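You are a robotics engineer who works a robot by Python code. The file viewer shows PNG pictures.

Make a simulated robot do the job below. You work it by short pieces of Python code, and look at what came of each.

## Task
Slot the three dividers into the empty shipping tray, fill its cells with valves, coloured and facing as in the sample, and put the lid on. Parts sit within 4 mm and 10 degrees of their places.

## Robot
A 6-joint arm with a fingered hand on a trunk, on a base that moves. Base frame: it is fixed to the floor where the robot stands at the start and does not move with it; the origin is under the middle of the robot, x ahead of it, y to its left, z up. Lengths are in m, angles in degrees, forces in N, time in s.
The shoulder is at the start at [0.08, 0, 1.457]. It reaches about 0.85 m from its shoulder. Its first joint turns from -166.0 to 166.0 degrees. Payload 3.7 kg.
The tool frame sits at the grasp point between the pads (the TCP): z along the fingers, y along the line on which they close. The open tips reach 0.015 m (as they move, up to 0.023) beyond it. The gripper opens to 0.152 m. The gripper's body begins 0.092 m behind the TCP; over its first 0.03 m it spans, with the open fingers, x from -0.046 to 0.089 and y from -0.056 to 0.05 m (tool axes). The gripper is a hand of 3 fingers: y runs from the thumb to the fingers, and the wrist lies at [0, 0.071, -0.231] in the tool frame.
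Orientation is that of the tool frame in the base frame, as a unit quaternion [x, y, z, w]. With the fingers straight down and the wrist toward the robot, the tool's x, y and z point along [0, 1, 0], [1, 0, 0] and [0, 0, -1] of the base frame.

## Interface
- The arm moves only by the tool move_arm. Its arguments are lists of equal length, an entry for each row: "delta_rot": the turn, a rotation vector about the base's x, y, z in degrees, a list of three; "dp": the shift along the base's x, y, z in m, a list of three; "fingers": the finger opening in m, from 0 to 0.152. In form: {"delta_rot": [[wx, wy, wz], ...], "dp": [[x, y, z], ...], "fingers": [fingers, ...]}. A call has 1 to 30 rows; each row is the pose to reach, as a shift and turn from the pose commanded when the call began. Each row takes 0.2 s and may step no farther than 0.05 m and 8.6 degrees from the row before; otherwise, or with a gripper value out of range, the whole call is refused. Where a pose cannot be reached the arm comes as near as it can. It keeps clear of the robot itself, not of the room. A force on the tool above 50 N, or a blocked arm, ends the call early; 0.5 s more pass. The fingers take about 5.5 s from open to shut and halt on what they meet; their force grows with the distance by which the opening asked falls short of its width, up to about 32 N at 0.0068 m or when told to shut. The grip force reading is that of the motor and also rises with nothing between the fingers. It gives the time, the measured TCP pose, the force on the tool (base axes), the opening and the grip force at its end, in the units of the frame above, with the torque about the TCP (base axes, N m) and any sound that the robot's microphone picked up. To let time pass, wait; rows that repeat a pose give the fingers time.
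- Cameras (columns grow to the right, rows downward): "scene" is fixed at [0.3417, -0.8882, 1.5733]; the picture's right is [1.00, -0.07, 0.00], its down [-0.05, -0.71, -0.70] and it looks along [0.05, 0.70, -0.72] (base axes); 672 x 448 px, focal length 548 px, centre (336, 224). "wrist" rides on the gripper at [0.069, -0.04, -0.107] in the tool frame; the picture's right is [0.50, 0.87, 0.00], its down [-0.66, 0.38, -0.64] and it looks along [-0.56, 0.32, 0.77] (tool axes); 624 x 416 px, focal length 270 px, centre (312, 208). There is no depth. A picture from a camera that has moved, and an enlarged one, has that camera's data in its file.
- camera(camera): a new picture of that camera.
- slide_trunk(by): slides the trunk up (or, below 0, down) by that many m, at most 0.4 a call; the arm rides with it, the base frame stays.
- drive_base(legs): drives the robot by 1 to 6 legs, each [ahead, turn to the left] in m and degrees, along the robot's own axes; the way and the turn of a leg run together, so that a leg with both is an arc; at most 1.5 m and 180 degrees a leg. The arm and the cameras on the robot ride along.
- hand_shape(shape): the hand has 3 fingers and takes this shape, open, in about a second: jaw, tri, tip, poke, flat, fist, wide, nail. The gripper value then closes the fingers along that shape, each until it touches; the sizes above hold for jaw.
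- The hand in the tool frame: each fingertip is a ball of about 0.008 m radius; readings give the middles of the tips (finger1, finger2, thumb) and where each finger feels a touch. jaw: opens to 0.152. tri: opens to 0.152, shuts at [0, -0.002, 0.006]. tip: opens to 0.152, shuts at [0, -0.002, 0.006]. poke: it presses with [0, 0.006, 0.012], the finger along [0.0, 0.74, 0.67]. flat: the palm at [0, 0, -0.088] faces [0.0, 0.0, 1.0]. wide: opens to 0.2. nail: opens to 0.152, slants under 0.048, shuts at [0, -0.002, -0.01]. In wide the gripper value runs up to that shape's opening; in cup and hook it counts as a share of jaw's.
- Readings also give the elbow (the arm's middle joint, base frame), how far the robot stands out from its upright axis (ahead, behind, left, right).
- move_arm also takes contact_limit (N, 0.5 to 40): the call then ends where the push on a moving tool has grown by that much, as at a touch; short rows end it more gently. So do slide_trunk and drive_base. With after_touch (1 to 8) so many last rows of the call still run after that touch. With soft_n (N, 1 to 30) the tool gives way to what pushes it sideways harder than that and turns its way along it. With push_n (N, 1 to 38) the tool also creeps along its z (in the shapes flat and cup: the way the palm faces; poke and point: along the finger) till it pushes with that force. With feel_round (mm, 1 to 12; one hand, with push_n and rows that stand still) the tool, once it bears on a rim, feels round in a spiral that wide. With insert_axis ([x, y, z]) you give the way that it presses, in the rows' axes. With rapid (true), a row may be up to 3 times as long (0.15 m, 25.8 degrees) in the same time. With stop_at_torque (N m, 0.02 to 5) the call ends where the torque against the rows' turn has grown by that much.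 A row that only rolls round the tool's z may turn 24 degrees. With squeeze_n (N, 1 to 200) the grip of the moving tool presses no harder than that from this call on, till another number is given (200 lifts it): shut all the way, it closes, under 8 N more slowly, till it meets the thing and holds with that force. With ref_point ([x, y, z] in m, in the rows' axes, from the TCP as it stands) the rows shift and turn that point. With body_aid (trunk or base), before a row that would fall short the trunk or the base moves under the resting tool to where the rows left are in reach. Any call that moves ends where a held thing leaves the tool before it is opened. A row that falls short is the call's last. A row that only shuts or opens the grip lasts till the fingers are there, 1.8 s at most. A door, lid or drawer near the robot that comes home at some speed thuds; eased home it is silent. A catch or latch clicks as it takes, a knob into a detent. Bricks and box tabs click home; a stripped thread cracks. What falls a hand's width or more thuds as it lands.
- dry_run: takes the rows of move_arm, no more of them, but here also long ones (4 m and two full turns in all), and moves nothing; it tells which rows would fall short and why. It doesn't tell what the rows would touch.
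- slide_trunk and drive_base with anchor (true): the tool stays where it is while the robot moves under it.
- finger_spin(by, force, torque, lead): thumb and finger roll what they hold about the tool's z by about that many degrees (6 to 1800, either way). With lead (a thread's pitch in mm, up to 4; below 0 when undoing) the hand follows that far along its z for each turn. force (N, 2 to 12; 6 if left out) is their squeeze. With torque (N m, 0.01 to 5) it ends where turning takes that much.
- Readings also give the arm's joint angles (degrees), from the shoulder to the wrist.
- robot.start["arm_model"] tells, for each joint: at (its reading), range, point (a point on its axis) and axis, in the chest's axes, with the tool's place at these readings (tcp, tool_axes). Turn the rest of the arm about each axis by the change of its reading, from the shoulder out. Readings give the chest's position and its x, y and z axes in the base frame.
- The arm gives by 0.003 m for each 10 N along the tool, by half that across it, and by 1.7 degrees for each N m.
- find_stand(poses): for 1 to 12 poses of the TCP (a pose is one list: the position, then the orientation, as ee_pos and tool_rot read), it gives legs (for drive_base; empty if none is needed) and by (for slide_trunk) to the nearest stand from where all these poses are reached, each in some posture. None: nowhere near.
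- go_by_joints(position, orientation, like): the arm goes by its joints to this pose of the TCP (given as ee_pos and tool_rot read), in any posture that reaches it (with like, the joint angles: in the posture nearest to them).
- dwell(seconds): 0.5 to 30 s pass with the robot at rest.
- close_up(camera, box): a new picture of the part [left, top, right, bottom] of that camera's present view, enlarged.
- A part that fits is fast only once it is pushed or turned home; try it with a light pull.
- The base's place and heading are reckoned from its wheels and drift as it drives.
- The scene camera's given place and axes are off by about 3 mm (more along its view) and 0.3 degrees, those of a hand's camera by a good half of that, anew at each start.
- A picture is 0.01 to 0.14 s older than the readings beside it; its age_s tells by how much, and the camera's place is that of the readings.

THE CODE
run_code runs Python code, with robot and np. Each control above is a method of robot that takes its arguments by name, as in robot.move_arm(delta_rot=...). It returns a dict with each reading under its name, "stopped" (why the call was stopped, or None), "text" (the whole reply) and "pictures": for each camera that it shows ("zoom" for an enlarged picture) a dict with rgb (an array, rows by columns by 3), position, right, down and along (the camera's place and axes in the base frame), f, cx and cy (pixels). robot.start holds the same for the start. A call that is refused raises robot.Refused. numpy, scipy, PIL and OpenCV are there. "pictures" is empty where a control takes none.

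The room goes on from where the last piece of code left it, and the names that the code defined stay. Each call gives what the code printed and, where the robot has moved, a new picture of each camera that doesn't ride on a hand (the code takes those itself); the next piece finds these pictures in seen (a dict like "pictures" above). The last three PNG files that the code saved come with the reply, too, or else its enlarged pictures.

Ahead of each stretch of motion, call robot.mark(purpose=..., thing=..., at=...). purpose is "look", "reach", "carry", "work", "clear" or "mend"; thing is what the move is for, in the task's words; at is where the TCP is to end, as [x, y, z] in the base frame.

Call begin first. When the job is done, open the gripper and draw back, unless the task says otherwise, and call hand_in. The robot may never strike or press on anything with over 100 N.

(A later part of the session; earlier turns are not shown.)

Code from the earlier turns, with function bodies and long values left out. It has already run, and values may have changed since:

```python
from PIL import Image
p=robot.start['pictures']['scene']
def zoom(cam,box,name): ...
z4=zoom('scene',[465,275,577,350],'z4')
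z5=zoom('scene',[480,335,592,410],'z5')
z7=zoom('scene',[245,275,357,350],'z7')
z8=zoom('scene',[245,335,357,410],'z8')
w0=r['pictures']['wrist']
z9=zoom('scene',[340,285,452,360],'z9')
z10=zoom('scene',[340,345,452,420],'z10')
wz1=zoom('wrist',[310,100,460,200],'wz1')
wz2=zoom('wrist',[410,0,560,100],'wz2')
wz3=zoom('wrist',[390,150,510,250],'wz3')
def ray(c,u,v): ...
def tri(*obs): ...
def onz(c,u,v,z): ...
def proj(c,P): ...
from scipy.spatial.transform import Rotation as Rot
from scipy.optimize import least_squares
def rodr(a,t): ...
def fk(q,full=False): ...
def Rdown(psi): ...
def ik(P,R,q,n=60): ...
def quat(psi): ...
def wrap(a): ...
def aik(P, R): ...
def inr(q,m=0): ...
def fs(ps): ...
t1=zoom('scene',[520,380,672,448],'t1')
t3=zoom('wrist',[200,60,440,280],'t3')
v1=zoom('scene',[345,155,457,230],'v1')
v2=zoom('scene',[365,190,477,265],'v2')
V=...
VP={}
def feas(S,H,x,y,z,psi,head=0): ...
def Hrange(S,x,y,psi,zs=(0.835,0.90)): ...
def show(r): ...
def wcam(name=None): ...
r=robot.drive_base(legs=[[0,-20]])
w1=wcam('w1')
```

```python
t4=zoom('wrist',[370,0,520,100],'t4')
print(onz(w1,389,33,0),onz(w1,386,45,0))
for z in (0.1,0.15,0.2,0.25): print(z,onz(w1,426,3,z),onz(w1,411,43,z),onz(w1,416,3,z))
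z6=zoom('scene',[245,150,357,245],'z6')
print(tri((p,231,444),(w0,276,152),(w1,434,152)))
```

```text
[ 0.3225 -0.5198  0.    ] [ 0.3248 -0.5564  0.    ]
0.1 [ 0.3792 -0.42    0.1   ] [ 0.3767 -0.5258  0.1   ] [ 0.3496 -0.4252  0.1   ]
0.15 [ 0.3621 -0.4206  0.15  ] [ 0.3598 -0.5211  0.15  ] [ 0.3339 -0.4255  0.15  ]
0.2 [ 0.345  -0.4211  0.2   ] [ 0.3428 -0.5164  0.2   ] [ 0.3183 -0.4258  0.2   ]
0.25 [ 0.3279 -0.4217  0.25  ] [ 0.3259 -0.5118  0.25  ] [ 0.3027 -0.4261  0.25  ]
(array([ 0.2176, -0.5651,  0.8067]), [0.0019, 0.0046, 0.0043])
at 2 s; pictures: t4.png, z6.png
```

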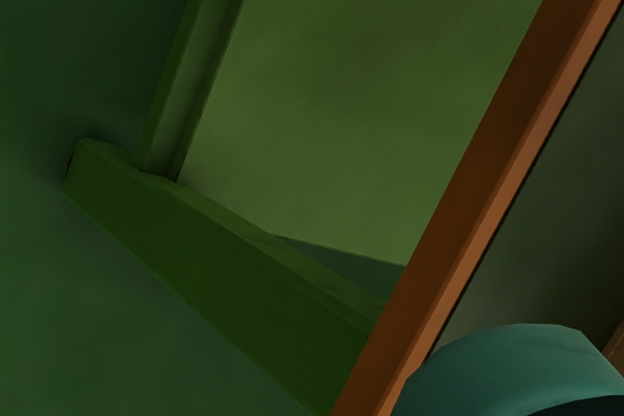

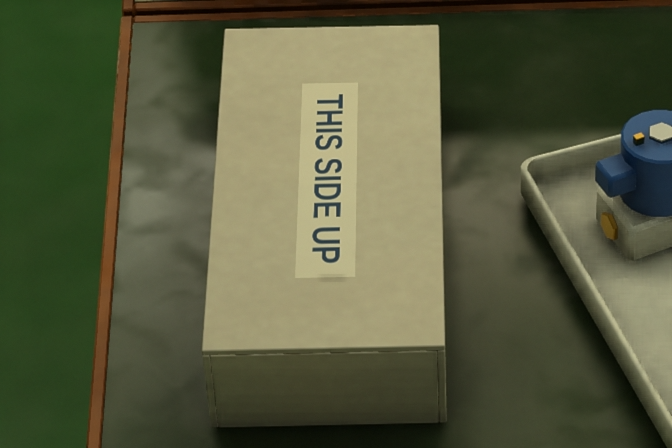

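```python
TC=np.array([0.3126,-0.4136]); TY=-0.6
def cell(i,j,TC=TC,TY=TY):
    a=np.radians(TY); return TC+np.array([[np.cos(a),-np.sin(a)],[np.sin(a),np.cos(a)]])@np.array([0.0209*i,0.0598*j])
def Hrange(S,x,y,psi,zs=(0.835,0.885),m=0.5,q3=22):
    ok=[]
    for H in np.arange(1.10,1.481,0.01):
        qs=[feas(S,H,x,y,z,psi) for z in zs]
        if all(q is not None and inr(q,m) and q[2]>q3 for q in qs): ok.append(round(H,2))
    return (float(ok[0]),float(ok[-1])) if ok else None
for S in [(0.108,-0.22),(0.108,-0.2),(0.108,-0.18),(0.11,-0.16),(0.11,-0.14),(0.10,-0.12),(0.085,-0.10)]:
    print(S)
    ps=119;p2=29.4
    print('  L',Hrange(S,0.637,-0.425,ps),'s1',Hrange(S,0.681,-0.48,ps),'s2',Hrange(S,0.683,-0.376,ps),'| L',Hrange(S,0.3126,-0.4136,ps),'near',Hrange(S,0.3126,-0.4436,p2),'far',Hrange(S,0.3126,-0.3836,p2),'lid',Hrange(S,0.323,-0.07,117.4))
    print('  psi-8 place',[(i,j,Hrange(S,*cell(i,j),-8,(0.852,0.895))) for j in (1,0,-1) for i in (-1,1)])
    print('  max psi_f',{k:round(171+np.degrees(np.arctan2(v[1]-S[1],v[0]-S[0]))-(v[2]-89.4)) for k,v in VP.items()})
print([onz(z6,*a,0.84) for a in [(202,350),(445,346),(439,25),(225,29)]])
```

```text
(0.108, -0.22)
  L (1.1, 1.38) s1 (1.1, 1.25) s2 (1.1, 1.32) | L (1.25, 1.48) near (1.44, 1.48) far (1.48, 1.48) lid (1.44, 1.48)
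  psi-8 place [(-1, 1, None), (1, 1, None), (-1, 0, None), (1, 0, None), (-1, -1, None), (1, -1, None)]
  max psi_f {'b1': 80, 'y1': -9, 'y2': 140, 'b2': 54, 'b3': 71, 'y3': 60}
(0.108, -0.2)
  L (1.1, 1.37) s1 (1.1, 1.23) s2 (1.1, 1.31) | L (1.24, 1.48) near (1.43, 1.48) far (1.47, 1.48) lid (1.43, 1.48)
  psi-8 place [(-1, 1, None), (1, 1, None), (-1, 0, None), (1, 0, None), (-1, -1, None), (1, -1, None)]
  max psi_f {'b1': 77, 'y1': -11, 'y2': 138, 'b2': 51, 'b3': 68, 'y3': 58}
(0.108, -0.18)
  L (1.1, 1.36) s1 (1.1, 1.2) s2 (1.1, 1.3) | L (1.25, 1.48) near (1.42, 1.48) far (1.46, 1.48) lid (1.41, 1.48)
  psi-8 place [(-1, 1, None), (1, 1, None), (-1, 0, None), (1, 0, None), (-1, -1, None), (1, -1, None)]
  max psi_f {'b1': 74, 'y1': -14, 'y2': 135, 'b2': 49, 'b3': 66, 'y3': 55}
(0.11, -0.16)
  L (1.1, 1.35) s1 (1.1, 1.17) s2 (1.1, 1.29) | L (1.29, 1.48) near (1.4, 1.48) far (1.44, 1.48) lid (1.4, 1.48)
  psi-8 place [(-1, 1, None), (1, 1, None), (-1, 0, None), (1, 0, None), (-1, -1, None), (1, -1, (1.48, 1.48))]
  max psi_f {'b1': 71, 'y1': -16, 'y2': 133, 'b2': 46, 'b3': 64, 'y3': 52}
(0.11, -0.14)
  L (1.1, 1.33) s1 (1.1, 1.1) s2 (1.1, 1.28) | L (1.37, 1.48) near (1.39, 1.48) far (1.43, 1.48) lid (1.38, 1.48)
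  psi-8 place [(-1, 1, None), (1, 1, None), (-1, 0, None), (1, 0, None), (-1, -1, (1.48, 1.48)), (1, -1, (1.47, 1.48))]
  max psi_f {'b1': 68, 'y1': -19, 'y2': 130, 'b2': 43, 'b3': 61, 'y3': 49}
(0.1, -0.12)
  L (1.1, 1.29) s1 None s2 (1.1, 1.23) | L (1.4, 1.48) near (1.37, 1.48) far (1.42, 1.48) lid (1.36, 1.48)
  psi-8 place [(-1, 1, None), (1, 1, None), (-1, 0, None), (1, 0, None), (-1, -1, (1.46, 1.48)), (1, -1, (1.45, 1.46))]
  max psi_f {'b1': 65, 'y1': -21, 'y2': 128, 'b2': 40, 'b3': 59, 'y3': 47}
(0.085, -0.1)
  L (1.1, 1.23) s1 None s2 (1.1, 1.12) | L (1.4, 1.48) near (1.36, 1.48) far (1.41, 1.48) lid (1.34, 1.48)
  psi-8 place [(-1, 1, None), (1, 1, None), (-1, 0, None), (1, 0, (1.48, 1.48)), (-1, -1, (1.45, 1.46)), (1, -1, None)]
  max psi_f {'b1': 61, 'y1': -24, 'y2': 126, 'b2': 38, 'b3': 57, 'y3': 45}
[array([ 0.2721, -0.1688,  0.84  ]), array([ 0.368 , -0.1731,  0.84  ]), array([0.376 , 0.0288, 0.84  ]), array([0.2798, 0.0325, 0.84  ])]
at 2 s; pictures: none, as the robot has not moved
```

```python
print(onz(w1,70,85,0),onz(w1,62,63,0),onz(w1,143,150,0),onz(w1,213,311,0), onz(p,12,172,0))
```

```text
[-0.8442 -0.8981  0.    ] [-0.843  -0.8194  0.    ] [-0.6266 -1.1451  0.    ] [-0.396  -2.5412  0.    ] [-0.958   1.0552  0.    ]
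at 2 s; pictures: none, as the robot has not moved
```

```python
r=robot.drive_base(legs=[[0,-59.5],[0.185,0],[0,69.6]]); show(r); st=r
w2=wcam('w2')
```

```text
{'stopped': None, 'time_s': 9.1, 'ee_pos': [0.1768, -0.6737, 1.0096], 'tool_rot': [0.759, 0.651, 0.0, -0.001], 'wrist_force': [0.4, -0.2, 0.0], 'torque': [-0.01, 0.0, 0.0], 'grip_width': 0.1521, 'gripper_force': 0.0, 'shape': 'jaw', 'fingertips': [[0.0735, 0.0425, 0.0059], [-0.0728, 0.042, 0.0065], [-0.0004, -0.0838, 0.0061]], 'joint angles': [66.0, 39.5, 0.0, 63.5, -40.5, -115.3, -79.9], 'trunk travel left (down, up)': [-0.817, 0.023], 'robot x, y, heading': [0.0316, -0.1809, -8.8], 'chest position': [0.0331, -0.1824, 1.4564]}
at 9 s; pictures: scene, w2.png
```

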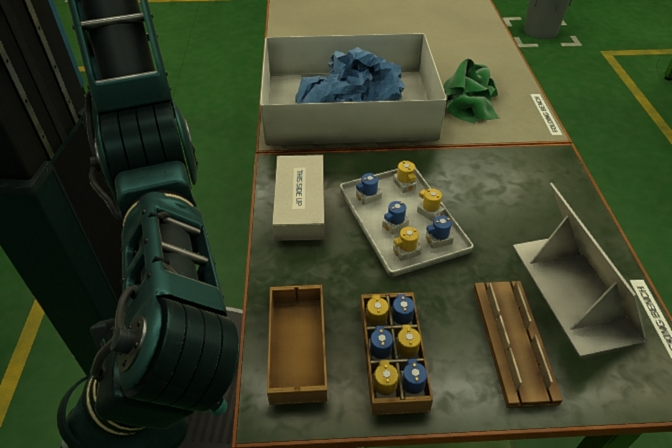

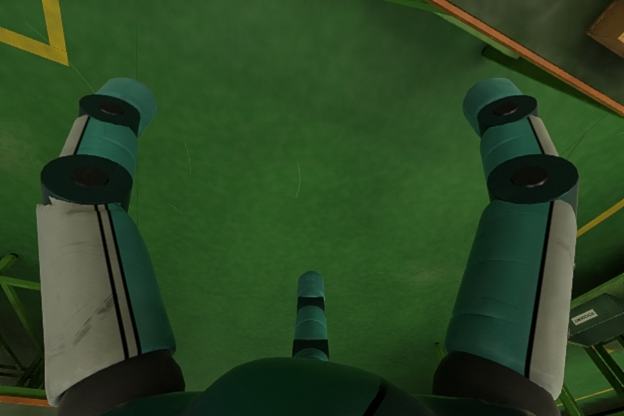

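```python
from scipy.spatial.transform import Slerp
from scipy.ndimage import gaussian_filter1d
def cur(): return np.array(st['ee_pos'],float), Rot.from_quat(st['tool_rot']).as_matrix()
def psi_of(R): return float(np.degrees(np.arctan2(R[1,1]+R[0,0],R[0,1]-R[1,0]*-1))) if False else float(np.degrees(np.arctan2(R[1,1],R[0,1])))
def qof(P,R,dH=0):
    C=np.array(st['chest position'])+[0,0,dH]; A=np.array(st['chest axes'])
    so=aik(A@(np.array(P)-C),A@R); return so[0][1] if so else None
def tips():
    P,R=cur(); return (np.array(st['fingertips'])@R.T+P).round(4)
def brief(r):
    P,R=cur()
    print('t',r['time_s'],'stop',r['stopped'],'P',P,'psi %.2f'%psi_of(R),'tilt',np.degrees(R[:2,2]).round(2),'F',r['wrist_force'],'T',r['torque'],'w',r['grip_width'],'gf',r['gripper_force'],'H',r['chest position'][2])
    print('  q',r['joint angles'],'tips',r['fingertips'],{k:v for k,v in r.items() if k not in robot.start})
G=[0.152]; CMD=[None]
def plan(wps,v=0.04,w=7.5,rnd=0.6,nmin=2):
    # wps: (pos, R or psi, fingers); rounded corners, eased ends
    P0,R0=cur() if CMD[0] is None else CMD[0]
    Ps=[P0]+[np.array(a[0],float) for a in wps]; Rs=[R0]+[Rdown(a[1]) if np.isscalar(a[1]) else a[1] for a in wps]
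    Fs=[a[2] for a in wps]
    T=[0]
    for i in range(len(wps)):
        T.append(T[-1]+max(np.linalg.norm(Ps[i+1]-Ps[i])/(wps[i][3] if len(wps[i])>3 else v),np.degrees(Rot.from_matrix(Rs[i+1]@Rs[i].T).magnitude())/w,1e-3))
    T=np.array(T); s=np.linspace(0,T[-1],801)
    X=np.stack([np.interp(s,T,[p_[k] for p_ in Ps]) for k in range(3)],1)
    Q=Slerp(T,Rot.from_matrix(np.array(Rs)))(np.clip(s,0,T[-1])).as_quat()
    for i in range(1,len(Q)):
        if Q[i]@Q[i-1]<0: Q[i]*=-1
    Y=np.c_[X,Q]
    if len(wps)>1 and rnd>0:
        Z=np.r_[2*Y[0]-Y[:0:-1],Y,2*Y[-1]-Y[-2::-1]]
        Y=gaussian_filter1d(Z,min(rnd/(s[1]-s[0]),150),axis=0)[800:1601]
    n=max(nmin,int(np.ceil(T[-1]))+2)
    sp=np.minimum(1,np.minimum(np.arange(1,n+1),np.arange(n,0,-1))/3.)
    u=np.cumsum(sp)/sp.sum()*T[-1]
    rows=[]
    for t in u:
        y=np.array([np.interp(t,s,Y[:,k]) for k in range(7)])
        seg=min(len(wps)-1,int(np.searchsorted(T,t-1e-9))-1)
        rows.append((y[:3],Rot.from_quat(y[3:]).as_matrix(),Fs[max(seg,0)]))
    return (P0,R0),rows
def args(b,rows):
    return dict(dp=[(a[0]-b[0]).tolist() for a in rows],delta_rot=[np.degrees(Rot.from_matrix(a[1]@b[1].T).as_rotvec()).tolist() for a in rows],fingers=[float(a[2]) for a in rows])
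def check(rows,verbose=False):
    ok=True
    for i,a in enumerate(rows):
        q=qof(a[0],a[1]); good=q is not None and inr(q,-0.4)
        if verbose or not good: print(i,a[0].round(3),round(psi_of(a[1])),None if q is None else q.round(),'' if good else 'BAD')
        ok&=good
    return ok
def go(wps,v=0.04,w=7.5,rnd=0.6,nmin=2,dry=False,**kw):
    global st
    b,rows=plan(wps,v,w,rnd,nmin)
    assert len(rows)<=30,len(rows)
    ok=check(rows,dry)
    if dry: print(robot.dry_run(**args(b,rows))['text']); return
    assert ok
    st=robot.move_arm(**args(b,rows),**kw); G[0]=rows[-1][2]
    CMD[0]=None if st['stopped'] else (rows[-1][0],rows[-1][1])
    brief(st); return st
def trunk(by,**kw):
    global st
    st=robot.slide_trunk(by=by,**kw)
    CMD[0]=None if (st['stopped'] or CMD[0] is None) else (CMD[0][0]+np.array([0,0,0 if kw.get('anchor') else by]),CMD[0][1])
    brief(st)
W=[([0.640,-0.425,1.0],119,0.034)]
go(W,dry=True)
```

```text
0 [ 0.185 -0.669  1.009] -6 [  65.   39.   65.  -41. -115.  -81.] 
1 [ 0.203 -0.66   1.009] -2 [  62.   37.   68.  -42. -115.  -84.] 
2 [ 0.228 -0.646  1.009] 5 [  58.   35.   73.  -42. -114.  -88.] 
3 [ 0.254 -0.632  1.008] 13 [  55.   33.   76.  -43. -113.  -92.] 
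4 [ 0.28  -0.618  1.007] 20 [  51.   31.   79.  -43. -112.  -95.] 
5 [ 0.305 -0.605  1.007] 27 [  47.   30.   81.  -43. -110.  -98.] 
6 [ 0.331 -0.591  1.006] 34 [  43.   29.   82.  -43. -109. -101.] 
7 [ 0.357 -0.577  1.006] 41 [  40.   28.   83.  -42. -107. -104.] 
8 [ 0.383 -0.563  1.005] 48 [  36.   28.   83.  -42. -105. -106.] 
9 [ 0.408 -0.549  1.005] 55 [  33.   28.   83.  -41. -102. -109.] 
10 [ 0.434 -0.536  1.004] 62 [  29.   29.   82.  -40. -100. -111.] 
11 [ 0.46  -0.522  1.004] 69 [  26.   29.   81.  -39.  -97. -114.] 
12 [ 0.486 -0.508  1.003] 76 [  23.   30.   79.  -38.  -94. -116.] 
13 [ 0.511 -0.494  1.003] 84 [  21.   31.   77.  -36.  -90. -119.] 
14 [ 0.537 -0.48   1.002] 91 [  18.   33.   74.  -35.  -87. -122.] 
15 [ 0.563 -0.466  1.002] 98 [  16.   35.   71.  -33.  -83. -125.] 
16 [ 0.589 -0.453  1.001] 105 [  14.   37.   66.  -31.  -78. -128.] 
17 [ 0.614 -0.439  1.001] 112 [  12.   40.   61.  -30.  -74. -131.] 
18 [ 0.631 -0.43   1.   ] 117 [  11.   42.   57.  -28.  -70. -133.] 
19 [ 0.64  -0.425  1.   ] 119 [  10.   43.   55.  -28.  -68. -134.] 
every row is in reach
fingertips at the last pose, as now bent (base frame): [[0.555, -0.423, 0.994], [0.683, -0.352, 0.994], [0.68, -0.498, 0.994]]
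at 9 s; pictures: scene
```

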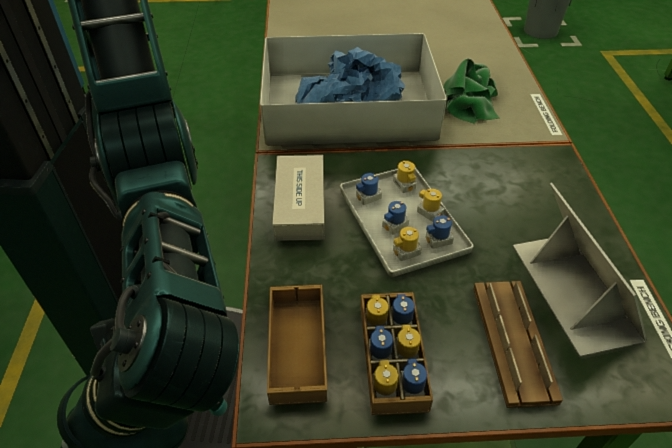

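```python
go(W)
w3=wcam('w3')
def wzoom(c,P,name=None,k=6,cam='wrist'):
    u,v=proj(c,P); Wd,Hd=(624,416) if cam=='wrist' else (672,448)
    hw,hh=Wd/k/2,Hd/k/2
    u=float(np.clip(u,hw,Wd-hw)); v=float(np.clip(v,hh,Hd-hh))
    q=robot.close_up(camera=cam,box=[u-hw,v-hh,u+hw,v+hh])['pictures']['zoom']
    if name: Image.fromarray(q['rgb']).save(name+'.png')
    return q
print(st['text'])
```

```text
t 13.6 stop None P [ 0.6391 -0.4235  1.0013] psi 118.96 tilt [-0.03  0.11] F [-1.4, 0.1, 0.5] T [-0.01, -0.02, 0.01] w 0.0332 gf 0.1 H 1.4564
  q [10.0, 42.4, 0.0, 56.1, -27.4, -69.1, -134.7] tips [[0.0207, 0.0124, 0.0058], [-0.0212, 0.0118, 0.0063], [0.0008, -0.0245, 0.0057]] {"joints allow a turn about the tool's z of": [40.0, -30.0]}
time_s: 13.6
ee_pos: [0.6391, -0.4235, 1.0013]
tool_rot: [-0.25, 0.968, 0.001, 0.0]
wrist_force: [-1.4, 0.1, 0.5]
torque: [-0.01, -0.02, 0.01]
grip_width: 0.0332
gripper_force: 0.1
shape: jaw
fingertips: [[0.0207, 0.0124, 0.0058], [-0.0212, 0.0118, 0.0063], [0.0008, -0.0245, 0.0057]]
joint angles: [10.0, 42.4, 0.0, 56.1, -27.4, -69.1, -134.7]
elbow: [0.3553, -0.276, 1.227]
joints allow a turn about the tool's z of: [40.0, -30.0]
trunk travel left (down, up): [-0.817, 0.023]
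robot x, y, heading: [0.0316, -0.1809, -8.8]
stands out: [0.688, 0.268, 0.304, 0.304]
chest position: [0.0336, -0.1821, 1.4564]
chest axes: [[0.9882, -0.1534, -0.0002], [0.1534, 0.9882, -0.0001], [0.0002, 0.0, 1.0]]
at 14 s; pictures: scene, w3.png
```

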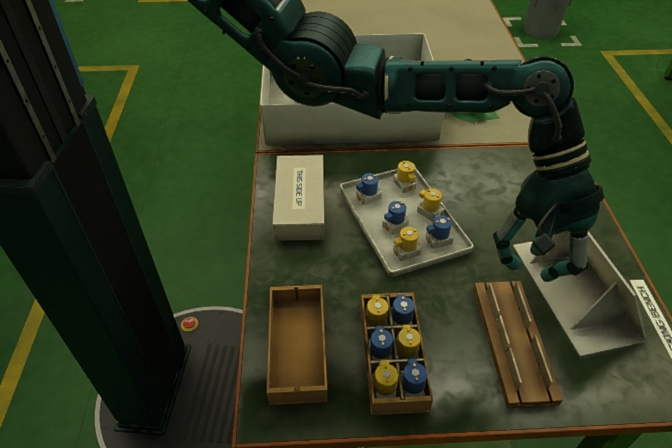

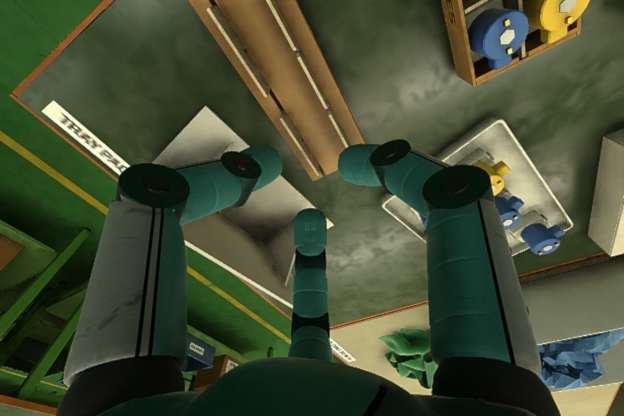

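```python
f1=zoom('scene',[480,215,605,298],'f1')
f2=zoom('wrist',[330,115,510,235],'f2')
f3=zoom('wrist',[110,115,350,275],'f3')
w3a=zoom('wrist',[190,0,400,140]); w3b=zoom('wrist',[440,0,596,104]); w3c=zoom('wrist',[240,90,396,194]); w3d=zoom('wrist',[468,160,624,264])
```

```text
Traceback (most recent call last):
  File "code20", line 5, in <module>
    w3a=zoom('wrist',[190,0,400,140]); w3b=zoom('wrist',[440,0,596,104]); w3c=zoom('wrist',[240,90,396,194]); w3d=zoom('wrist',[468,160,624,264])
TypeError: zoom() missing 1 required positional argument: 'name'
at 14 s; pictures: f1.png, f2.png, f3.png
```

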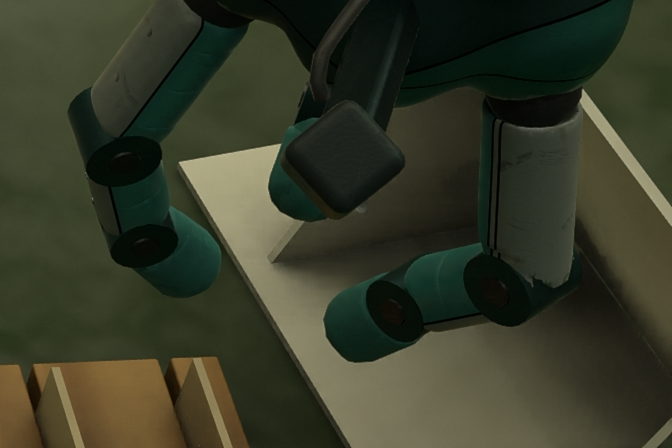

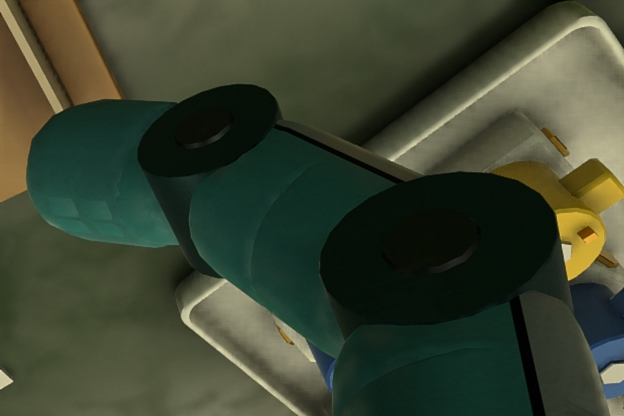

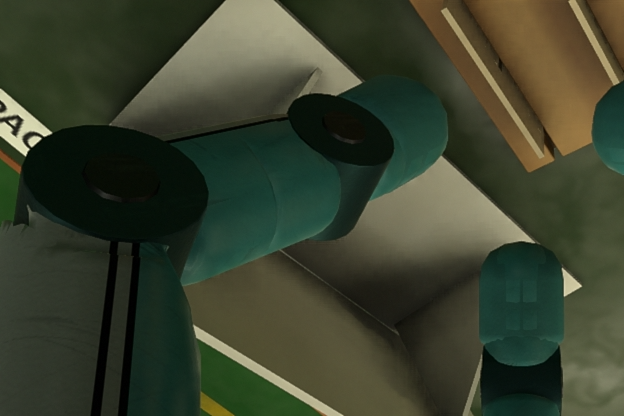

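```python
def zoom(cam,box,name=None):
    q=robot.close_up(camera=cam,box=box)['pictures']['zoom']
    if name: Image.fromarray(q['rgb']).save(name+'.png')
    return q
P,R=cur()
def on_tool_plane(c,u,v,n,off):
    o,d=ray(c,u,v); o=R.T@(o-P); d=R.T@d; n=np.array(n); return (o+d*(off-o@n)/(d@n)).round(4)
print('thumb joints',on_tool_plane(f3,343,125,[1,0,0],0.009),on_tool_plane(f3,121,177,[1,0,0],0.010))
print('tips proj scene',proj(f1,tips()),'wrist',proj(f3,tips()),proj(f2,tips()))
w3a=zoom('wrist',[190,0,400,140],'w3a'); w3b=zoom('wrist',[440,0,596,104],'w3b'); w3c=zoom('wrist',[240,90,396,194]); w3d=zoom('wrist',[468,160,624,264],'w3d')
```

```text
thumb joints [ 0.009  -0.0374 -0.0176] [ 0.01   -0.0564 -0.0458]
tips proj scene [[172.64239457 272.49859245]
 [289.43764103 207.88363256]
 [337.86804372 334.2997784 ]] wrist [[647.13513815 129.58276658]
 [530.12124812 271.70378759]
 [419.18969482 124.36045555]] [[ 100.17438771  172.78235664]
 [ -55.83856979  362.27029523]
 [-203.7420341   165.81952353]]
at 14 s; pictures: w3a.png, w3b.png, w3d.png
```

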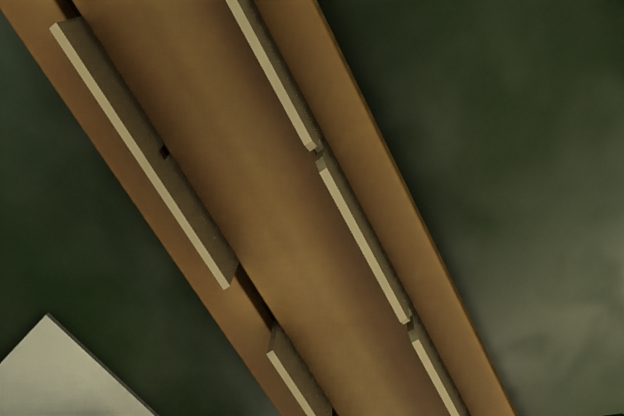

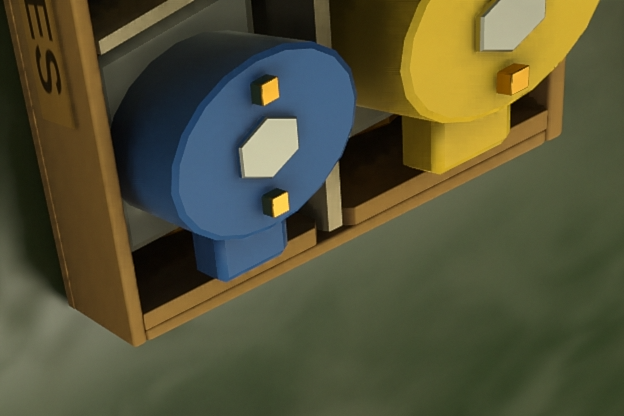

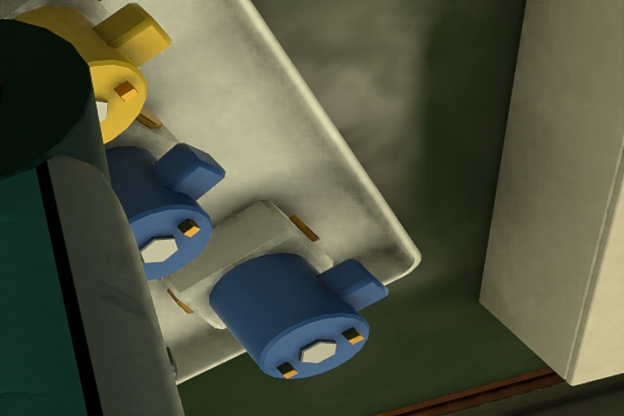

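```python
print('blue hex far-right',onz(w3b,269,147,0.861),'scene 0.4841 -0.3809')
print('b1',onz(w3d,318,351,0.861),VP['b1'],'b2',onz(w3d,157,250,0.861),VP['b2'])
for z in (0.84,0.845): print(z,'notches',onz(w3a,316,159,z),onz(w3a,408,331,z),'s1',onz(w3a,53,26,z),onz(w3a,227,288,z),'s2',onz(w3a,269,351,z))
trunk(-0.115)
w4=wcam('w4')
```

```text
blue hex far-right [ 0.4863 -0.3851  0.861 ] scene 0.4841 -0.3809
b1 [ 0.4676 -0.0873  0.861 ] (np.float64(0.4643), np.float64(-0.0747), 202.89579708143856) b2 [ 0.5092 -0.1675  0.861 ] (np.float64(0.5069), np.float64(-0.1573), 215.11859387964972)
0.84 notches [ 0.6363 -0.4574  0.84  ] [ 0.6377 -0.3989  0.84  ] s1 [ 0.6796 -0.5204  0.84  ] [ 0.6812 -0.4414  0.84  ] s2 [ 0.6816 -0.4173  0.84  ]
0.845 notches [ 0.6356 -0.4581  0.845 ] [ 0.637  -0.4006  0.845 ] s1 [ 0.6782 -0.5199  0.845 ] [ 0.6797 -0.4424  0.845 ] s2 [ 0.6801 -0.4187  0.845 ]
t 15.5 stop None P [ 0.639  -0.4247  0.8874] psi 118.96 tilt [-0.03  0.11] F [0.0, 0.0, -0.4] T [-0.02, -0.01, -0.02] w 0.0332 gf 0.0 H 1.3423
  q [10.1, 42.3, 0.0, 56.4, -27.4, -69.2, -134.6] tips [[0.0207, 0.0124, 0.0058], [-0.0212, 0.0118, 0.0063], [0.0008, -0.0245, 0.0057]] {}
at 16 s; pictures: scene, w4.png
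```

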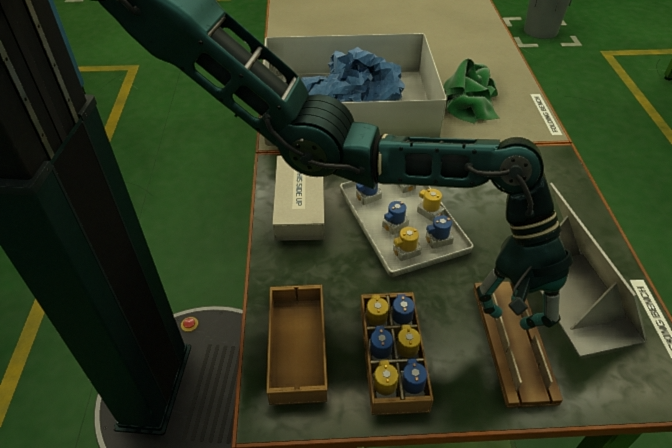

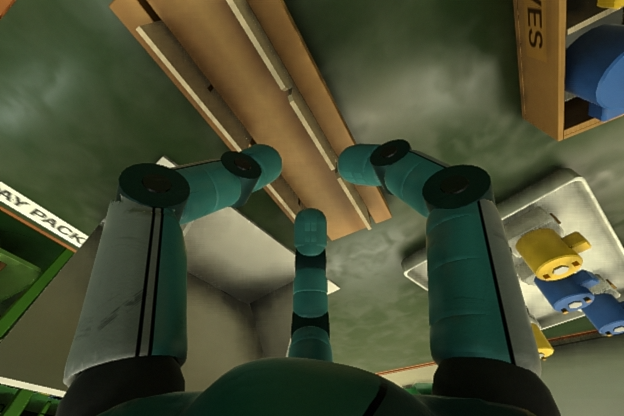

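```python
w4a=zoom('wrist',[240,80,396,184],'w4a'); w4b=zoom('wrist',[280,150,436,254],'w4b'); w4c=zoom('wrist',[100,0,256,104],'w4c')
w4d=zoom('wrist',[468,60,624,164]); w4e=zoom('wrist',[468,215,624,319]); s4=zoom('scene',[470,270,582,345])
```

```text
at 16 s; pictures: w4a.png, w4b.png, w4c.png
```

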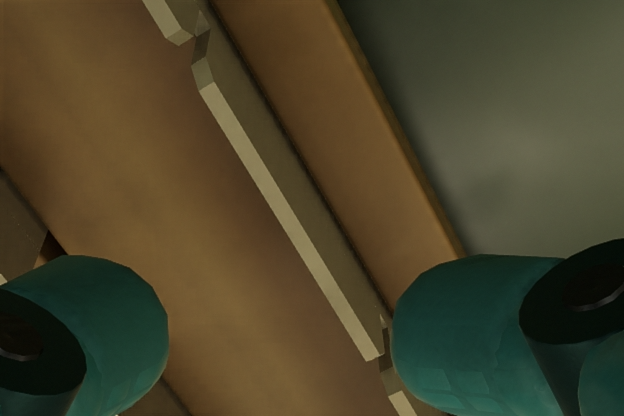

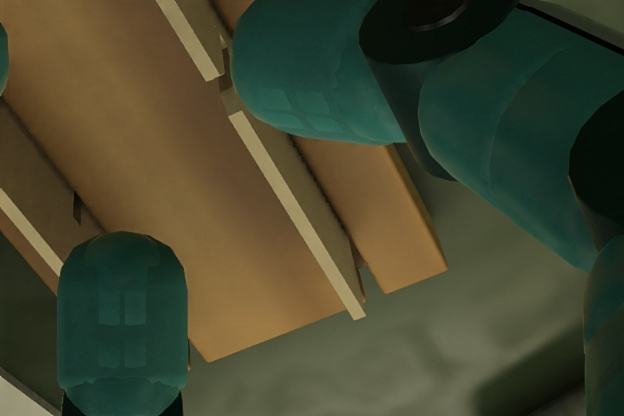

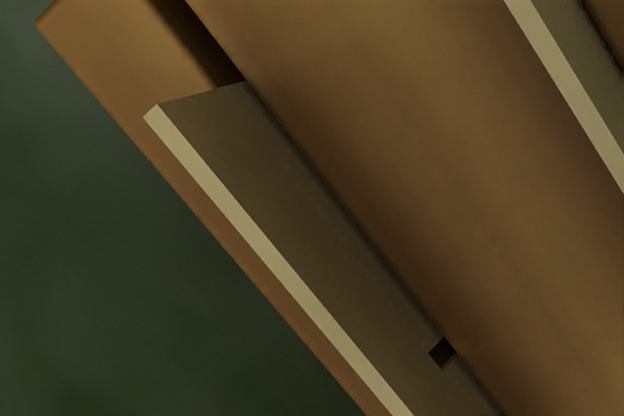

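```python
def sv(c,n): Image.fromarray(c['rgb']).save(n+'.png')
sv(w3c,'w3c'); sv(w4d,'w4d'); sv(w4e,'w4e')
```

```text
at 16 s; pictures: w3c.png, w4d.png, w4e.png
```

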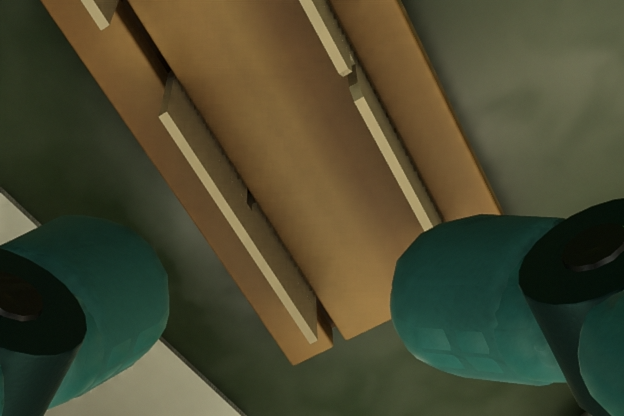

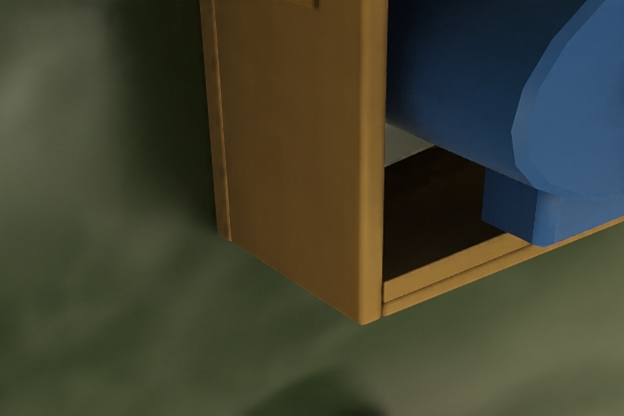

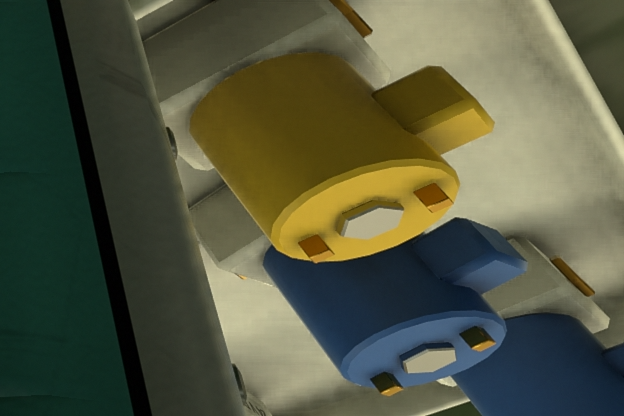

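```python
print('sample corner top',tri((w3b,135,347),(w4d,360,325)),'bottom',tri((w3b,68,304),(w4d,218,235)))
print('b2 hex',tri((w3d,157,250),(w4e,428,361)))
print('s1 near end',tri((w3a,53,26),(w4c,150,110)))
print('rack far',tri((w3c,346,339),(w4b,210,362)))
print('long notch',tri((w3a,322,170),(w4a,207,87)),tri((w3c,346,73),(w4a,373,358)))
for z in (0.84,0.842,0.844):
    print(z,'mid seg',onz(w4a,207,87,z),onz(w4a,373,358,z),'far seg',onz(w4b,235,114,z),onz(w4b,360,318,z),'near seg',onz(w4a,174,34,z),onz(w4c,514,0,z),'thick',onz(w4a,199,91,z)-onz(w4a,214,83,z))
    print('   s1',onz(w4c,150,110,z),'s2',onz(w3c,163,114,z),onz(w3c,313,341,z))
```

```text
sample corner top (array([ 0.5063, -0.3465,  0.836 ]), [0.0007, 0.0007]) bottom (array([ 0.5077, -0.3482,  0.8014]), [0.0007, 0.0007])
b2 hex (array([ 0.5077, -0.164 ,  0.8583]), [0.0005, 0.0005])
s1 near end (array([ 0.6795, -0.5214,  0.8394]), [0.001, 0.001])
rack far (array([ 0.6821, -0.3178,  0.813 ]), [0.0002, 0.0002])
long notch (array([ 0.638 , -0.4526,  0.8286]), [0.0001, 0.0001]) (array([ 0.6384, -0.3991,  0.831 ]), [0.0003, 0.0003])
0.84 mid seg [ 0.6354 -0.4555  0.84  ] [ 0.6365 -0.4045  0.84  ] far seg [ 0.6367 -0.3962  0.84  ] [ 0.6378 -0.3399  0.84  ] near seg [ 0.6353 -0.4637  0.84  ] [ 0.6347 -0.5078  0.84  ] thick [ 0.0024 -0.0002  0.    ]
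   s1 [ 0.6788 -0.5223  0.84  ] s2 [ 0.6817 -0.4169  0.84  ] [ 0.6834 -0.3383  0.84  ]
0.842 mid seg [ 0.6349 -0.456   0.842 ] [ 0.636  -0.4057  0.842 ] far seg [ 0.6362 -0.3975  0.842 ] [ 0.6373 -0.3419  0.842 ] near seg [ 0.6348 -0.4641  0.842 ] [ 0.6342 -0.5076  0.842 ] thick [ 0.0024 -0.0002  0.    ]
   s1 [ 0.6778 -0.522   0.842 ] s2 [ 0.6811 -0.4175  0.842 ] [ 0.6828 -0.3394  0.842 ]
0.844 mid seg [ 0.6345 -0.4565  0.844 ] [ 0.6355 -0.4068  0.844 ] far seg [ 0.6357 -0.3988  0.844 ] [ 0.6368 -0.3439  0.844 ] near seg [ 0.6343 -0.4645  0.844 ] [ 0.6337 -0.5074  0.844 ] thick [ 0.0024 -0.0002  0.    ]
   s1 [ 0.6768 -0.5216  0.844 ] s2 [ 0.6804 -0.418   0.844 ] [ 0.6822 -0.3406  0.844 ]
at 16 s; pictures: none, as the robot has not moved
```

```python
OBS=[]  # (view, cam, u, v, point)
def ob(view,c,**pts):
    for k,uv in pts.items(): OBS.append((view,c,uv[0],uv[1],k))
ob('S',z8,tNL=(132,346),tNR=(492,326),tNLb=(144,418)); ob('S',z7,tFR=(462,58),tFL=(152,72))
ob('S',z10,sNL=(194,349),sNLb=(190,419),hNL=(280,171),hNR=(453,163)); ob('S',z9,sFR=(439,44),sFL=(129,58),hFR=(383,114),hFL=(227,121))
ob('S',v1,b1=(151,137),y1=(370,63),y2=(529,231)); ob('S',v2,b2=(196,95),b3=(467,185),y3=(269,255))
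ob('S',z5,s1n=(431,279),Ln=(246,282),La=(183,78),Lb=(174,49),rNR=(497,390)); ob('S',z4,s1f=(421,356),s2n=(393,276),s2f=(311,39),Lf=(153,49),Lc=(213,242),Ld=(204,216),rF=(266,40),rFL=(61,47),rFR=(332,37))
ob('S',z6,lFR=(439,25),lFL=(225,29),lNL=(202,350),lNR=(445,346))
ob('w0',wz1,tNL=(99,203),tNR=(338,334),tNLb=(90,146)); ob('w0',wz2,tFR=(540,89)); ob('w0',wz3,sNL=(165,261),sNLb=(137,193),hNL=(317,260),hNR=(406,311))
ob('w3',w3a,s1n=(53,26),La=(311,149),Lb=(322,170)); ob('w3',w3c,s1f=(105,27),s2n=(163,114),s2f=(313,341),Lc=(346,73),Ld=(358,99),rF=(346,339),rFR=(294,365))
ob('w3',w3b,sFR=(135,347),sFRb=(68,304),hFR=(269,147),sFL=(562,135)); ob('w3',w3d,b1=(318,351),b2=(157,250),lFR=(570,386))
ob('w4',w4a,La=(174,34),Lb=(207,87),Lc=(373,358)); ob('w4',w4b,Ld=(235,114),Lf=(360,318),rF=(210,362),rFL=(448,270)); ob('w4',w4c,s1n=(150,110),rNR=(35,22))
ob('w4',w4d,sFR=(360,325),sFRb=(218,235)); ob('w4',w4e,y3=(371,221),b2=(428,361))
def Rc(c): 
    M=np.stack([c['right'],c['down'],c['along']],1); U,_,Vt=np.linalg.svd(M); return U@Vt
BA={}
def corr(c,view,x=None,views=None):
    x=BA['x'] if x is None else x; views=BA['views'] if views is None else views
    R_=Rc(c); o=np.array(c['position'],float)
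    if view=='S': o=o+x[3:6]; R_=Rot.from_rotvec(x[6:9]).as_matrix()@R_
    else:
        o=o+R_@x[9:12]; R_=R_@Rot.from_rotvec(x[12:15]).as_matrix()
        if view in views:
            i=17+6*views.index(view); o=o+x[i:i+3]; R_=Rot.from_rotvec(x[i+3:i+6]).as_matrix()@R_
    if view in ('S','w0'):
        Z=rodr([0,0,1],x[2]); o=Z@o+np.array([x[0],x[1],0]); R_=Z@R_
    return dict(position=o,right=R_[:,0],down=R_[:,1],along=R_[:,2],f=c['f']*(1+x[15 if view=='S' else 16]),cx=c['cx'],cy=c['cy'],rgb=c['rgb'])
SAMEZ=[['tNL','tNR','tFR','tFL','sNL','sFR','sFL'],['tNLb','sNLb','sFRb'],['hNL','hNR','hFR','hFL'],['b1','b2','b3','y1','y2','y3'],['s1n','s1f','s2n','s2f','Ln','La','Lb','Lc','Ld','Lf'],['rNR','rF','rFL','rFR'],['lFR','lFL','lNL','lNR']]
EXTRA=[]
def bundle(pr=True):
    views=sorted({o[0] for o in OBS}-{'S'}); names=sorted({o[4] for o in OBS}); n0=17+6*len(views)
    X0=[]
    for n in names:
        o=[a for a in OBS if a[4]==n][0]; X0.append(BA.get('pts',{}).get(n,onz(o[1],o[2],o[3],0.84)))
    sig=np.r_[0.01,0.01,0.02,[0.003]*3,[0.005]*3,[0.0015]*3,[0.003]*3,0.002,0.002,([0.0005]*3+[0.001]*3)*len(views)]
    groups={}
    for o in OBS: groups.setdefault((o[0],id(o[1])),[]).append(o)
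    gs=[(g[0][0],g[0][1],np.array([names.index(a[4]) for a in g]),np.array([a[2:4] for a in g],float)) for g in groups.values()]
    def res(x):
        X=x[n0:].reshape(-1,3); r=[]
        for view,c,idx,uv in gs:
            cc=corr(c,view,x,views); dep=(X[idx]-cc['position'])@cc['along']
            r.append(((proj(cc,X[idx])-uv)/np.hypot(1.0,0.0002*c['f']/dep)[:,None]).ravel())
        r.append(x[:n0]/sig)
        for g in SAMEZ:
            zz=np.array([X[names.index(n),2] for n in g if n in names]); r.append((zz-zz.mean())/0.0002)
        for fn in EXTRA: r.append(np.atleast_1d(fn(dict(zip(names,X)),x)))
        return np.concatenate(r)
    s=least_squares(res,np.r_[np.zeros(n0),np.ravel(X0)],x_scale=1e-3,loss='soft_l1',f_scale=2,max_nfev=25)
    BA.update(x=s.x,views=views,pts=dict(zip(names,s.x[n0:].reshape(-1,3))))
    cov=np.linalg.pinv(s.jac.T@s.jac); sd=np.sqrt(np.diag(cov))
    print('odo',s.x[:2].round(4),np.degrees(s.x[2]).round(2),'scene',s.x[3:6].round(4),np.degrees(s.x[6:9]).round(2),'mount',s.x[9:12].round(4),'+-',sd[9:12].round(4),np.degrees(s.x[12:15]).round(2),'f',s.x[15:17].round(4),'rms',np.sqrt(np.mean(s.fun**2)).round(2))
    k=0
    for g in groups.values():
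        for a in g:
            if np.abs(s.fun[k:k+2]).max()>2.5: print('  outlier',a[0],a[4],s.fun[k:k+2].round(1))
            k+=2
    if pr:
        for i,n in enumerate(names): print(n,BA['pts'][n].round(4),end='; ')
        print('sd',sd[n0:n0+3].round(4))
bundle()
```

```text
odo [-0.0068  0.0045] 0.2 scene [ 0.0032 -0.0044 -0.0008] [-0.06 -0.14 -0.11] mount [ 0.002   0.0071 -0.0014] +- [0.0018 0.0041 0.0016] [ 0.32 -0.56 -0.1 ] f [-0.003   0.0008] rms 1.62
  outlier S sFL [ 1.2 -3.1]
  outlier S hFR [10.2  2.7]
  outlier S y3 [-5.7 -1.2]
  outlier S rFL [2.5 2.7]
  outlier w0 tNLb [-0.4  3.1]
  outlier w0 sNLb [-1.   5.3]
  outlier w3 La [-1.8 -3.4]
  outlier w3 hFR [-12.2  -1.1]
  outlier w4 rF [0.3 2.7]
  outlier w4 rFL [3.2 0.8]
La [ 0.6381 -0.4591  0.8423]; Lb [ 0.6382 -0.4512  0.8424]; Lc [ 0.6393 -0.3994  0.8424]; Ld [ 0.6395 -0.3914  0.8424]; Lf [ 0.6407 -0.3349  0.8424]; Ln [ 0.6372 -0.5165  0.8424]; b1 [ 0.4655 -0.0661  0.8529]; b2 [ 0.5082 -0.1494  0.8531]; b3 [ 0.5868 -0.1941  0.8529]; hFL [ 0.4432 -0.3795  0.8593]; hFR [ 0.4881 -0.3814  0.8595]; hNL [ 0.4415 -0.4996  0.8594]; hNR [ 0.4833 -0.5003  0.8593]; lFL [0.2792 0.0341 0.8378]; lFR [0.3756 0.0302 0.8378]; lNL [ 0.2718 -0.1678  0.8378]; lNR [ 0.3681 -0.1717  0.8378]; rF [ 0.6828 -0.3187  0.8217]; rFL [ 0.6231 -0.3179  0.8217]; rFR [ 0.7024 -0.3183  0.8218]; rNR [ 0.6982 -0.5378  0.8216]; s1f [ 0.6838 -0.4389  0.8424]; s1n [ 0.6823 -0.5191  0.8425]; s2f [ 0.6862 -0.3345  0.8424]; s2n [ 0.6843 -0.414   0.8424]; sFL [ 0.422  -0.3407  0.8388]; sFR [ 0.5085 -0.3425  0.8388]; sFRb [ 0.5106 -0.3454  0.8052]; sNL [ 0.4182 -0.5334  0.839 ]; sNLb [ 0.4185 -0.5344  0.805 ]; tFL [ 0.27   -0.3162  0.8389]; tFR [ 0.3572 -0.3169  0.8389]; tNL [ 0.2688 -0.5079  0.8391]; tNLb [ 0.2684 -0.5088  0.805 ]; tNR [ 0.3553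 -0.5082  0.839 ]; y1 [ 0.5449 -0.0317  0.8529]; y2 [ 0.5832 -0.1194  0.8529]; y3 [ 0.5189 -0.2194  0.8532]; sd [0.0022 0.0029 0.0038]
at 16 s; pictures: none, as the robot has not moved
```

```python
def ray(c,u,v):
    a=(u-c['cx'])/c['f'];b=(v-c['cy'])/c['f'];k=c.get('k',0);a0,b0=a,b
    for _ in range(20):
        s=1+k*(a*a+b*b); a,b=a0/s,b0/s
    d=np.array(c['along'])+np.array(c['right'])*a+np.array(c['down'])*b
    return np.array(c['position'],float), d/np.linalg.norm(d)
def proj(c,P):
    q=np.array(P)-np.array(c['position']); z=q@np.array(c['along']); a=q@np.array(c['right'])/z; b=q@np.array(c['down'])/z
    s=1+c.get('k',0)*(a*a+b*b)
    return np.stack([c['cx']+c['f']*a*s, c['cy']+c['f']*b*s],-1)
NG=19
def corr(c,view='new',x=None,views=None):
    x=BA['x'] if x is None else x; views=BA['views'] if views is None else views
    R_=Rc(c); o=np.array(c['position'],float)
    if view=='S': o=o+x[3:6]; R_=Rot.from_rotvec(x[6:9]).as_matrix()@R_
    else:
        o=o+R_@x[9:12]; R_=R_@Rot.from_rotvec(x[12:15]).as_matrix()
        if view in views:
            i=NG+6*views.index(view); o=o+x[i:i+3]; R_=Rot.from_rotvec(x[i+3:i+6]).as_matrix()@R_
    if view in ('S','w0'):
        Z=rodr([0,0,1],x[2]); o=Z@o+np.array([x[0],x[1],0]); R_=Z@R_
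    return dict(position=o,right=R_[:,0],down=R_[:,1],along=R_[:,2],f=c['f']*(1+x[15 if view=='S' else 16]),k=x[17 if view=='S' else 18],cx=c['cx'],cy=c['cy'],rgb=c['rgb'])
def bundle(pr=True,sf=0.01,sk=0.05):
    views=sorted({o[0] for o in OBS}-{'S'}); names=sorted({o[4] for o in OBS}); n0=NG+6*len(views)
    X0=[]
    for n in names:
        o=[a for a in OBS if a[4]==n][0]; X0.append(BA.get('pts',{}).get(n,onz(o[1],o[2],o[3],0.84)))
    sig=np.r_[0.01,0.01,0.02,[0.003]*3,[0.005]*3,[0.0015]*3,[0.003]*3,sf,sf,sk,sk,([0.0005]*3+[0.001]*3)*len(views)]
    groups={}
    for o in OBS: groups.setdefault((o[0],id(o[1])),[]).append(o)
    gs=[(g[0][0],g[0][1],np.array([names.index(a[4]) for a in g]),np.array([a[2:4] for a in g],float)) for g in groups.values()]
    def res(x):
        X=x[n0:].reshape(-1,3); r=[]
        for view,c,idx,uv in gs:
            cc=corr(c,view,x,views); dep=(X[idx]-cc['position'])@cc['along']
            r.append(((proj(cc,X[idx])-uv)/np.hypot(1.0,0.0002*c['f']/dep)[:,None]).ravel())
        r.append(x[:n0]/sig)
        for g in SAMEZ:
            zz=np.array([X[names.index(n),2] for n in g if n in names]); r.append((zz-zz.mean())/0.0002)
        for fn in EXTRA: r.append(np.atleast_1d(fn(dict(zip(names,X)),x)))
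        return np.concatenate(r)
    s=least_squares(res,np.r_[np.zeros(n0),np.ravel(X0)],x_scale=1e-3,loss='soft_l1',f_scale=2,max_nfev=15)
    BA.update(x=s.x,views=views,pts=dict(zip(names,s.x[n0:].reshape(-1,3))))
    cov=np.linalg.pinv(s.jac.T@s.jac); sd=np.sqrt(np.diag(cov))
    print('odo',s.x[:2].round(4),np.degrees(s.x[2]).round(2),'scene',s.x[3:6].round(4),np.degrees(s.x[6:9]).round(2),'mount',s.x[9:12].round(4),'+-',sd[9:12].round(4),np.degrees(s.x[12:15]).round(2),'f,k',s.x[15:19].round(4),'+-',sd[15:19].round(4),'rms',np.sqrt(np.mean(s.fun**2)).round(2))
    k=0
    for g in groups.values():
        for a in g:
            if np.abs(s.fun[k:k+2]).max()>2.5: print('  outlier',a[0],a[4],s.fun[k:k+2].round(1))
            k+=2
    if pr:
        for i,n in enumerate(names): print(n,BA['pts'][n].round(4),end='; ')
        print('sd',sd[n0:n0+3].round(4))
bundle()
```

```text
odo [-0.0047  0.0062] -0.09 scene [ 0.0051 -0.0033 -0.0013] [-0.1  -0.06  0.02] mount [ 0.0001  0.0046 -0.001 ] +- [0.0014 0.0032 0.0015] [ 0.11 -0.22  0.  ] f,k [-0.0036 -0.0004 -0.0001  0.0033] +- [0.0067 0.0057 0.0137 0.003 ] rms 0.65
  outlier w3 La [-2.1 -3.7]
La [ 0.638  -0.4598  0.8412]; Lb [ 0.6381 -0.4519  0.8413]; Lc [ 0.6393 -0.4001  0.8412]; Ld [ 0.6394 -0.3921  0.8413]; Lf [ 0.6407 -0.3352  0.8412]; Ln [ 0.6368 -0.517   0.8413]; b1 [ 0.4659 -0.0716  0.8567]; b2 [ 0.5086 -0.1544  0.8568]; b3 [ 0.5856 -0.1994  0.8568]; hFL [ 0.4431 -0.3796  0.8585]; hFR [ 0.4849 -0.3801  0.8585]; hNL [ 0.4412 -0.4994  0.8585]; hNR [ 0.483  -0.5003  0.8585]; lFL [0.2805 0.0306 0.8403]; lFR [0.3761 0.0267 0.8403]; lNL [ 0.2725 -0.1704  0.8403]; lNR [ 0.3685 -0.1747  0.8403]; rF [ 0.6838 -0.3167  0.8179]; rFL [ 0.6238 -0.3153  0.8178]; rFR [ 0.7036 -0.3169  0.8179]; rNR [ 0.6988 -0.5378  0.8179]; s1f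 [ 0.6837 -0.4395  0.8413]; s1n [ 0.6821 -0.5194  0.8413]; s2f [ 0.6862 -0.3349  0.8413]; s2n [ 0.6842 -0.4146  0.8413]; sFL [ 0.4218 -0.3412  0.8379]; sFR [ 0.5082 -0.343   0.838 ]; sFRb [ 0.5088 -0.3437  0.8013]; sNL [ 0.4178 -0.5331  0.8381]; sNLb [ 0.4185 -0.5332  0.8013]; tFL [ 0.27   -0.3156  0.838 ]; tFR [ 0.3571 -0.3166  0.8379]; tNL [ 0.2681 -0.5069  0.838 ]; tNLb [ 0.2678 -0.5074  0.8013]; tNR [ 0.3548 -0.5077  0.838 ]; y1 [ 0.5444 -0.0382  0.8568]; y2 [ 0.5822 -0.1252  0.8568]; y3 [ 0.5198 -0.2247  0.8569]; sd [0.0019 0.0024 0.0031]
at 16 s; pictures: none, as the robot has not moved
```

```python
for c,P_,q_ in [(w0,[0.2155,-0.4642,1.0097],[0.707,0.707,0.001,0]),(w1,[0.0436,-0.5096,1.0097],[0.819,0.573,0,0]),(w2,[0.1768,-0.6737,1.0096],[0.759,0.651,0,-0.001]),(w3,[0.6391,-0.4235,1.0013],[-0.25,0.968,0.001,0]),(w4,st['ee_pos'],st['tool_rot'])]:
    R_=Rot.from_quat(q_).as_matrix()
    print(c['position'],(R_.T@(c['position']-np.array(P_))).round(4),(R_.T@c['right']).round(4),(R_.T@c['along']).round(4))
print(w4a['position'],w3a['position'],f3['position'],{k:v for k,v in w4a.items() if k!='rgb'})
r=robot.camera(camera='wrist'); print(r['text'])
```

```text
[ 0.1774 -0.3945  1.1173] [ 0.0699 -0.0379 -0.1076] [0.501  0.8655 0.0015] [-0.5583  0.3217  0.7647]
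[ 0.0319 -0.431   1.1167] [ 0.0698 -0.0379 -0.107 ] [ 0.4996  0.8662 -0.0013] [-0.5563  0.322   0.766 ]
[ 0.148  -0.5985  1.1162] [ 0.0701 -0.0401 -0.1064] [ 0.4996  0.8662 -0.0014] [-0.5577  0.3228  0.7648]
[ 0.5995 -0.4921  1.1077] [ 0.0678 -0.0406 -0.1065] [0.5    0.866  0.0012] [-0.5574  0.3208  0.7657]
[ 0.5992 -0.4942  0.9936] [ 0.0684 -0.0413 -0.1063] [ 4.990e-01  8.666e-01 -6.000e-04] [-0.5576  0.3215  0.7653]
[ 0.5992 -0.4942  0.9936] [ 0.5995 -0.4921  1.1077] [ 0.5995 -0.4921  1.1077] {'position': array([ 0.5992, -0.4942,  0.9936]), 'right': array([-0.8562,  0.5166,  0.002 ]), 'down': array([0.3961, 0.6539, 0.6447]), 'along': array([ 0.3318,  0.5528, -0.7644]), 'f': 1078.7, 'cx': 288.0, 'cy': 512.0, 'age_s': 0.039}
taken
at 16 s; pictures: none, as the robot has not moved
```

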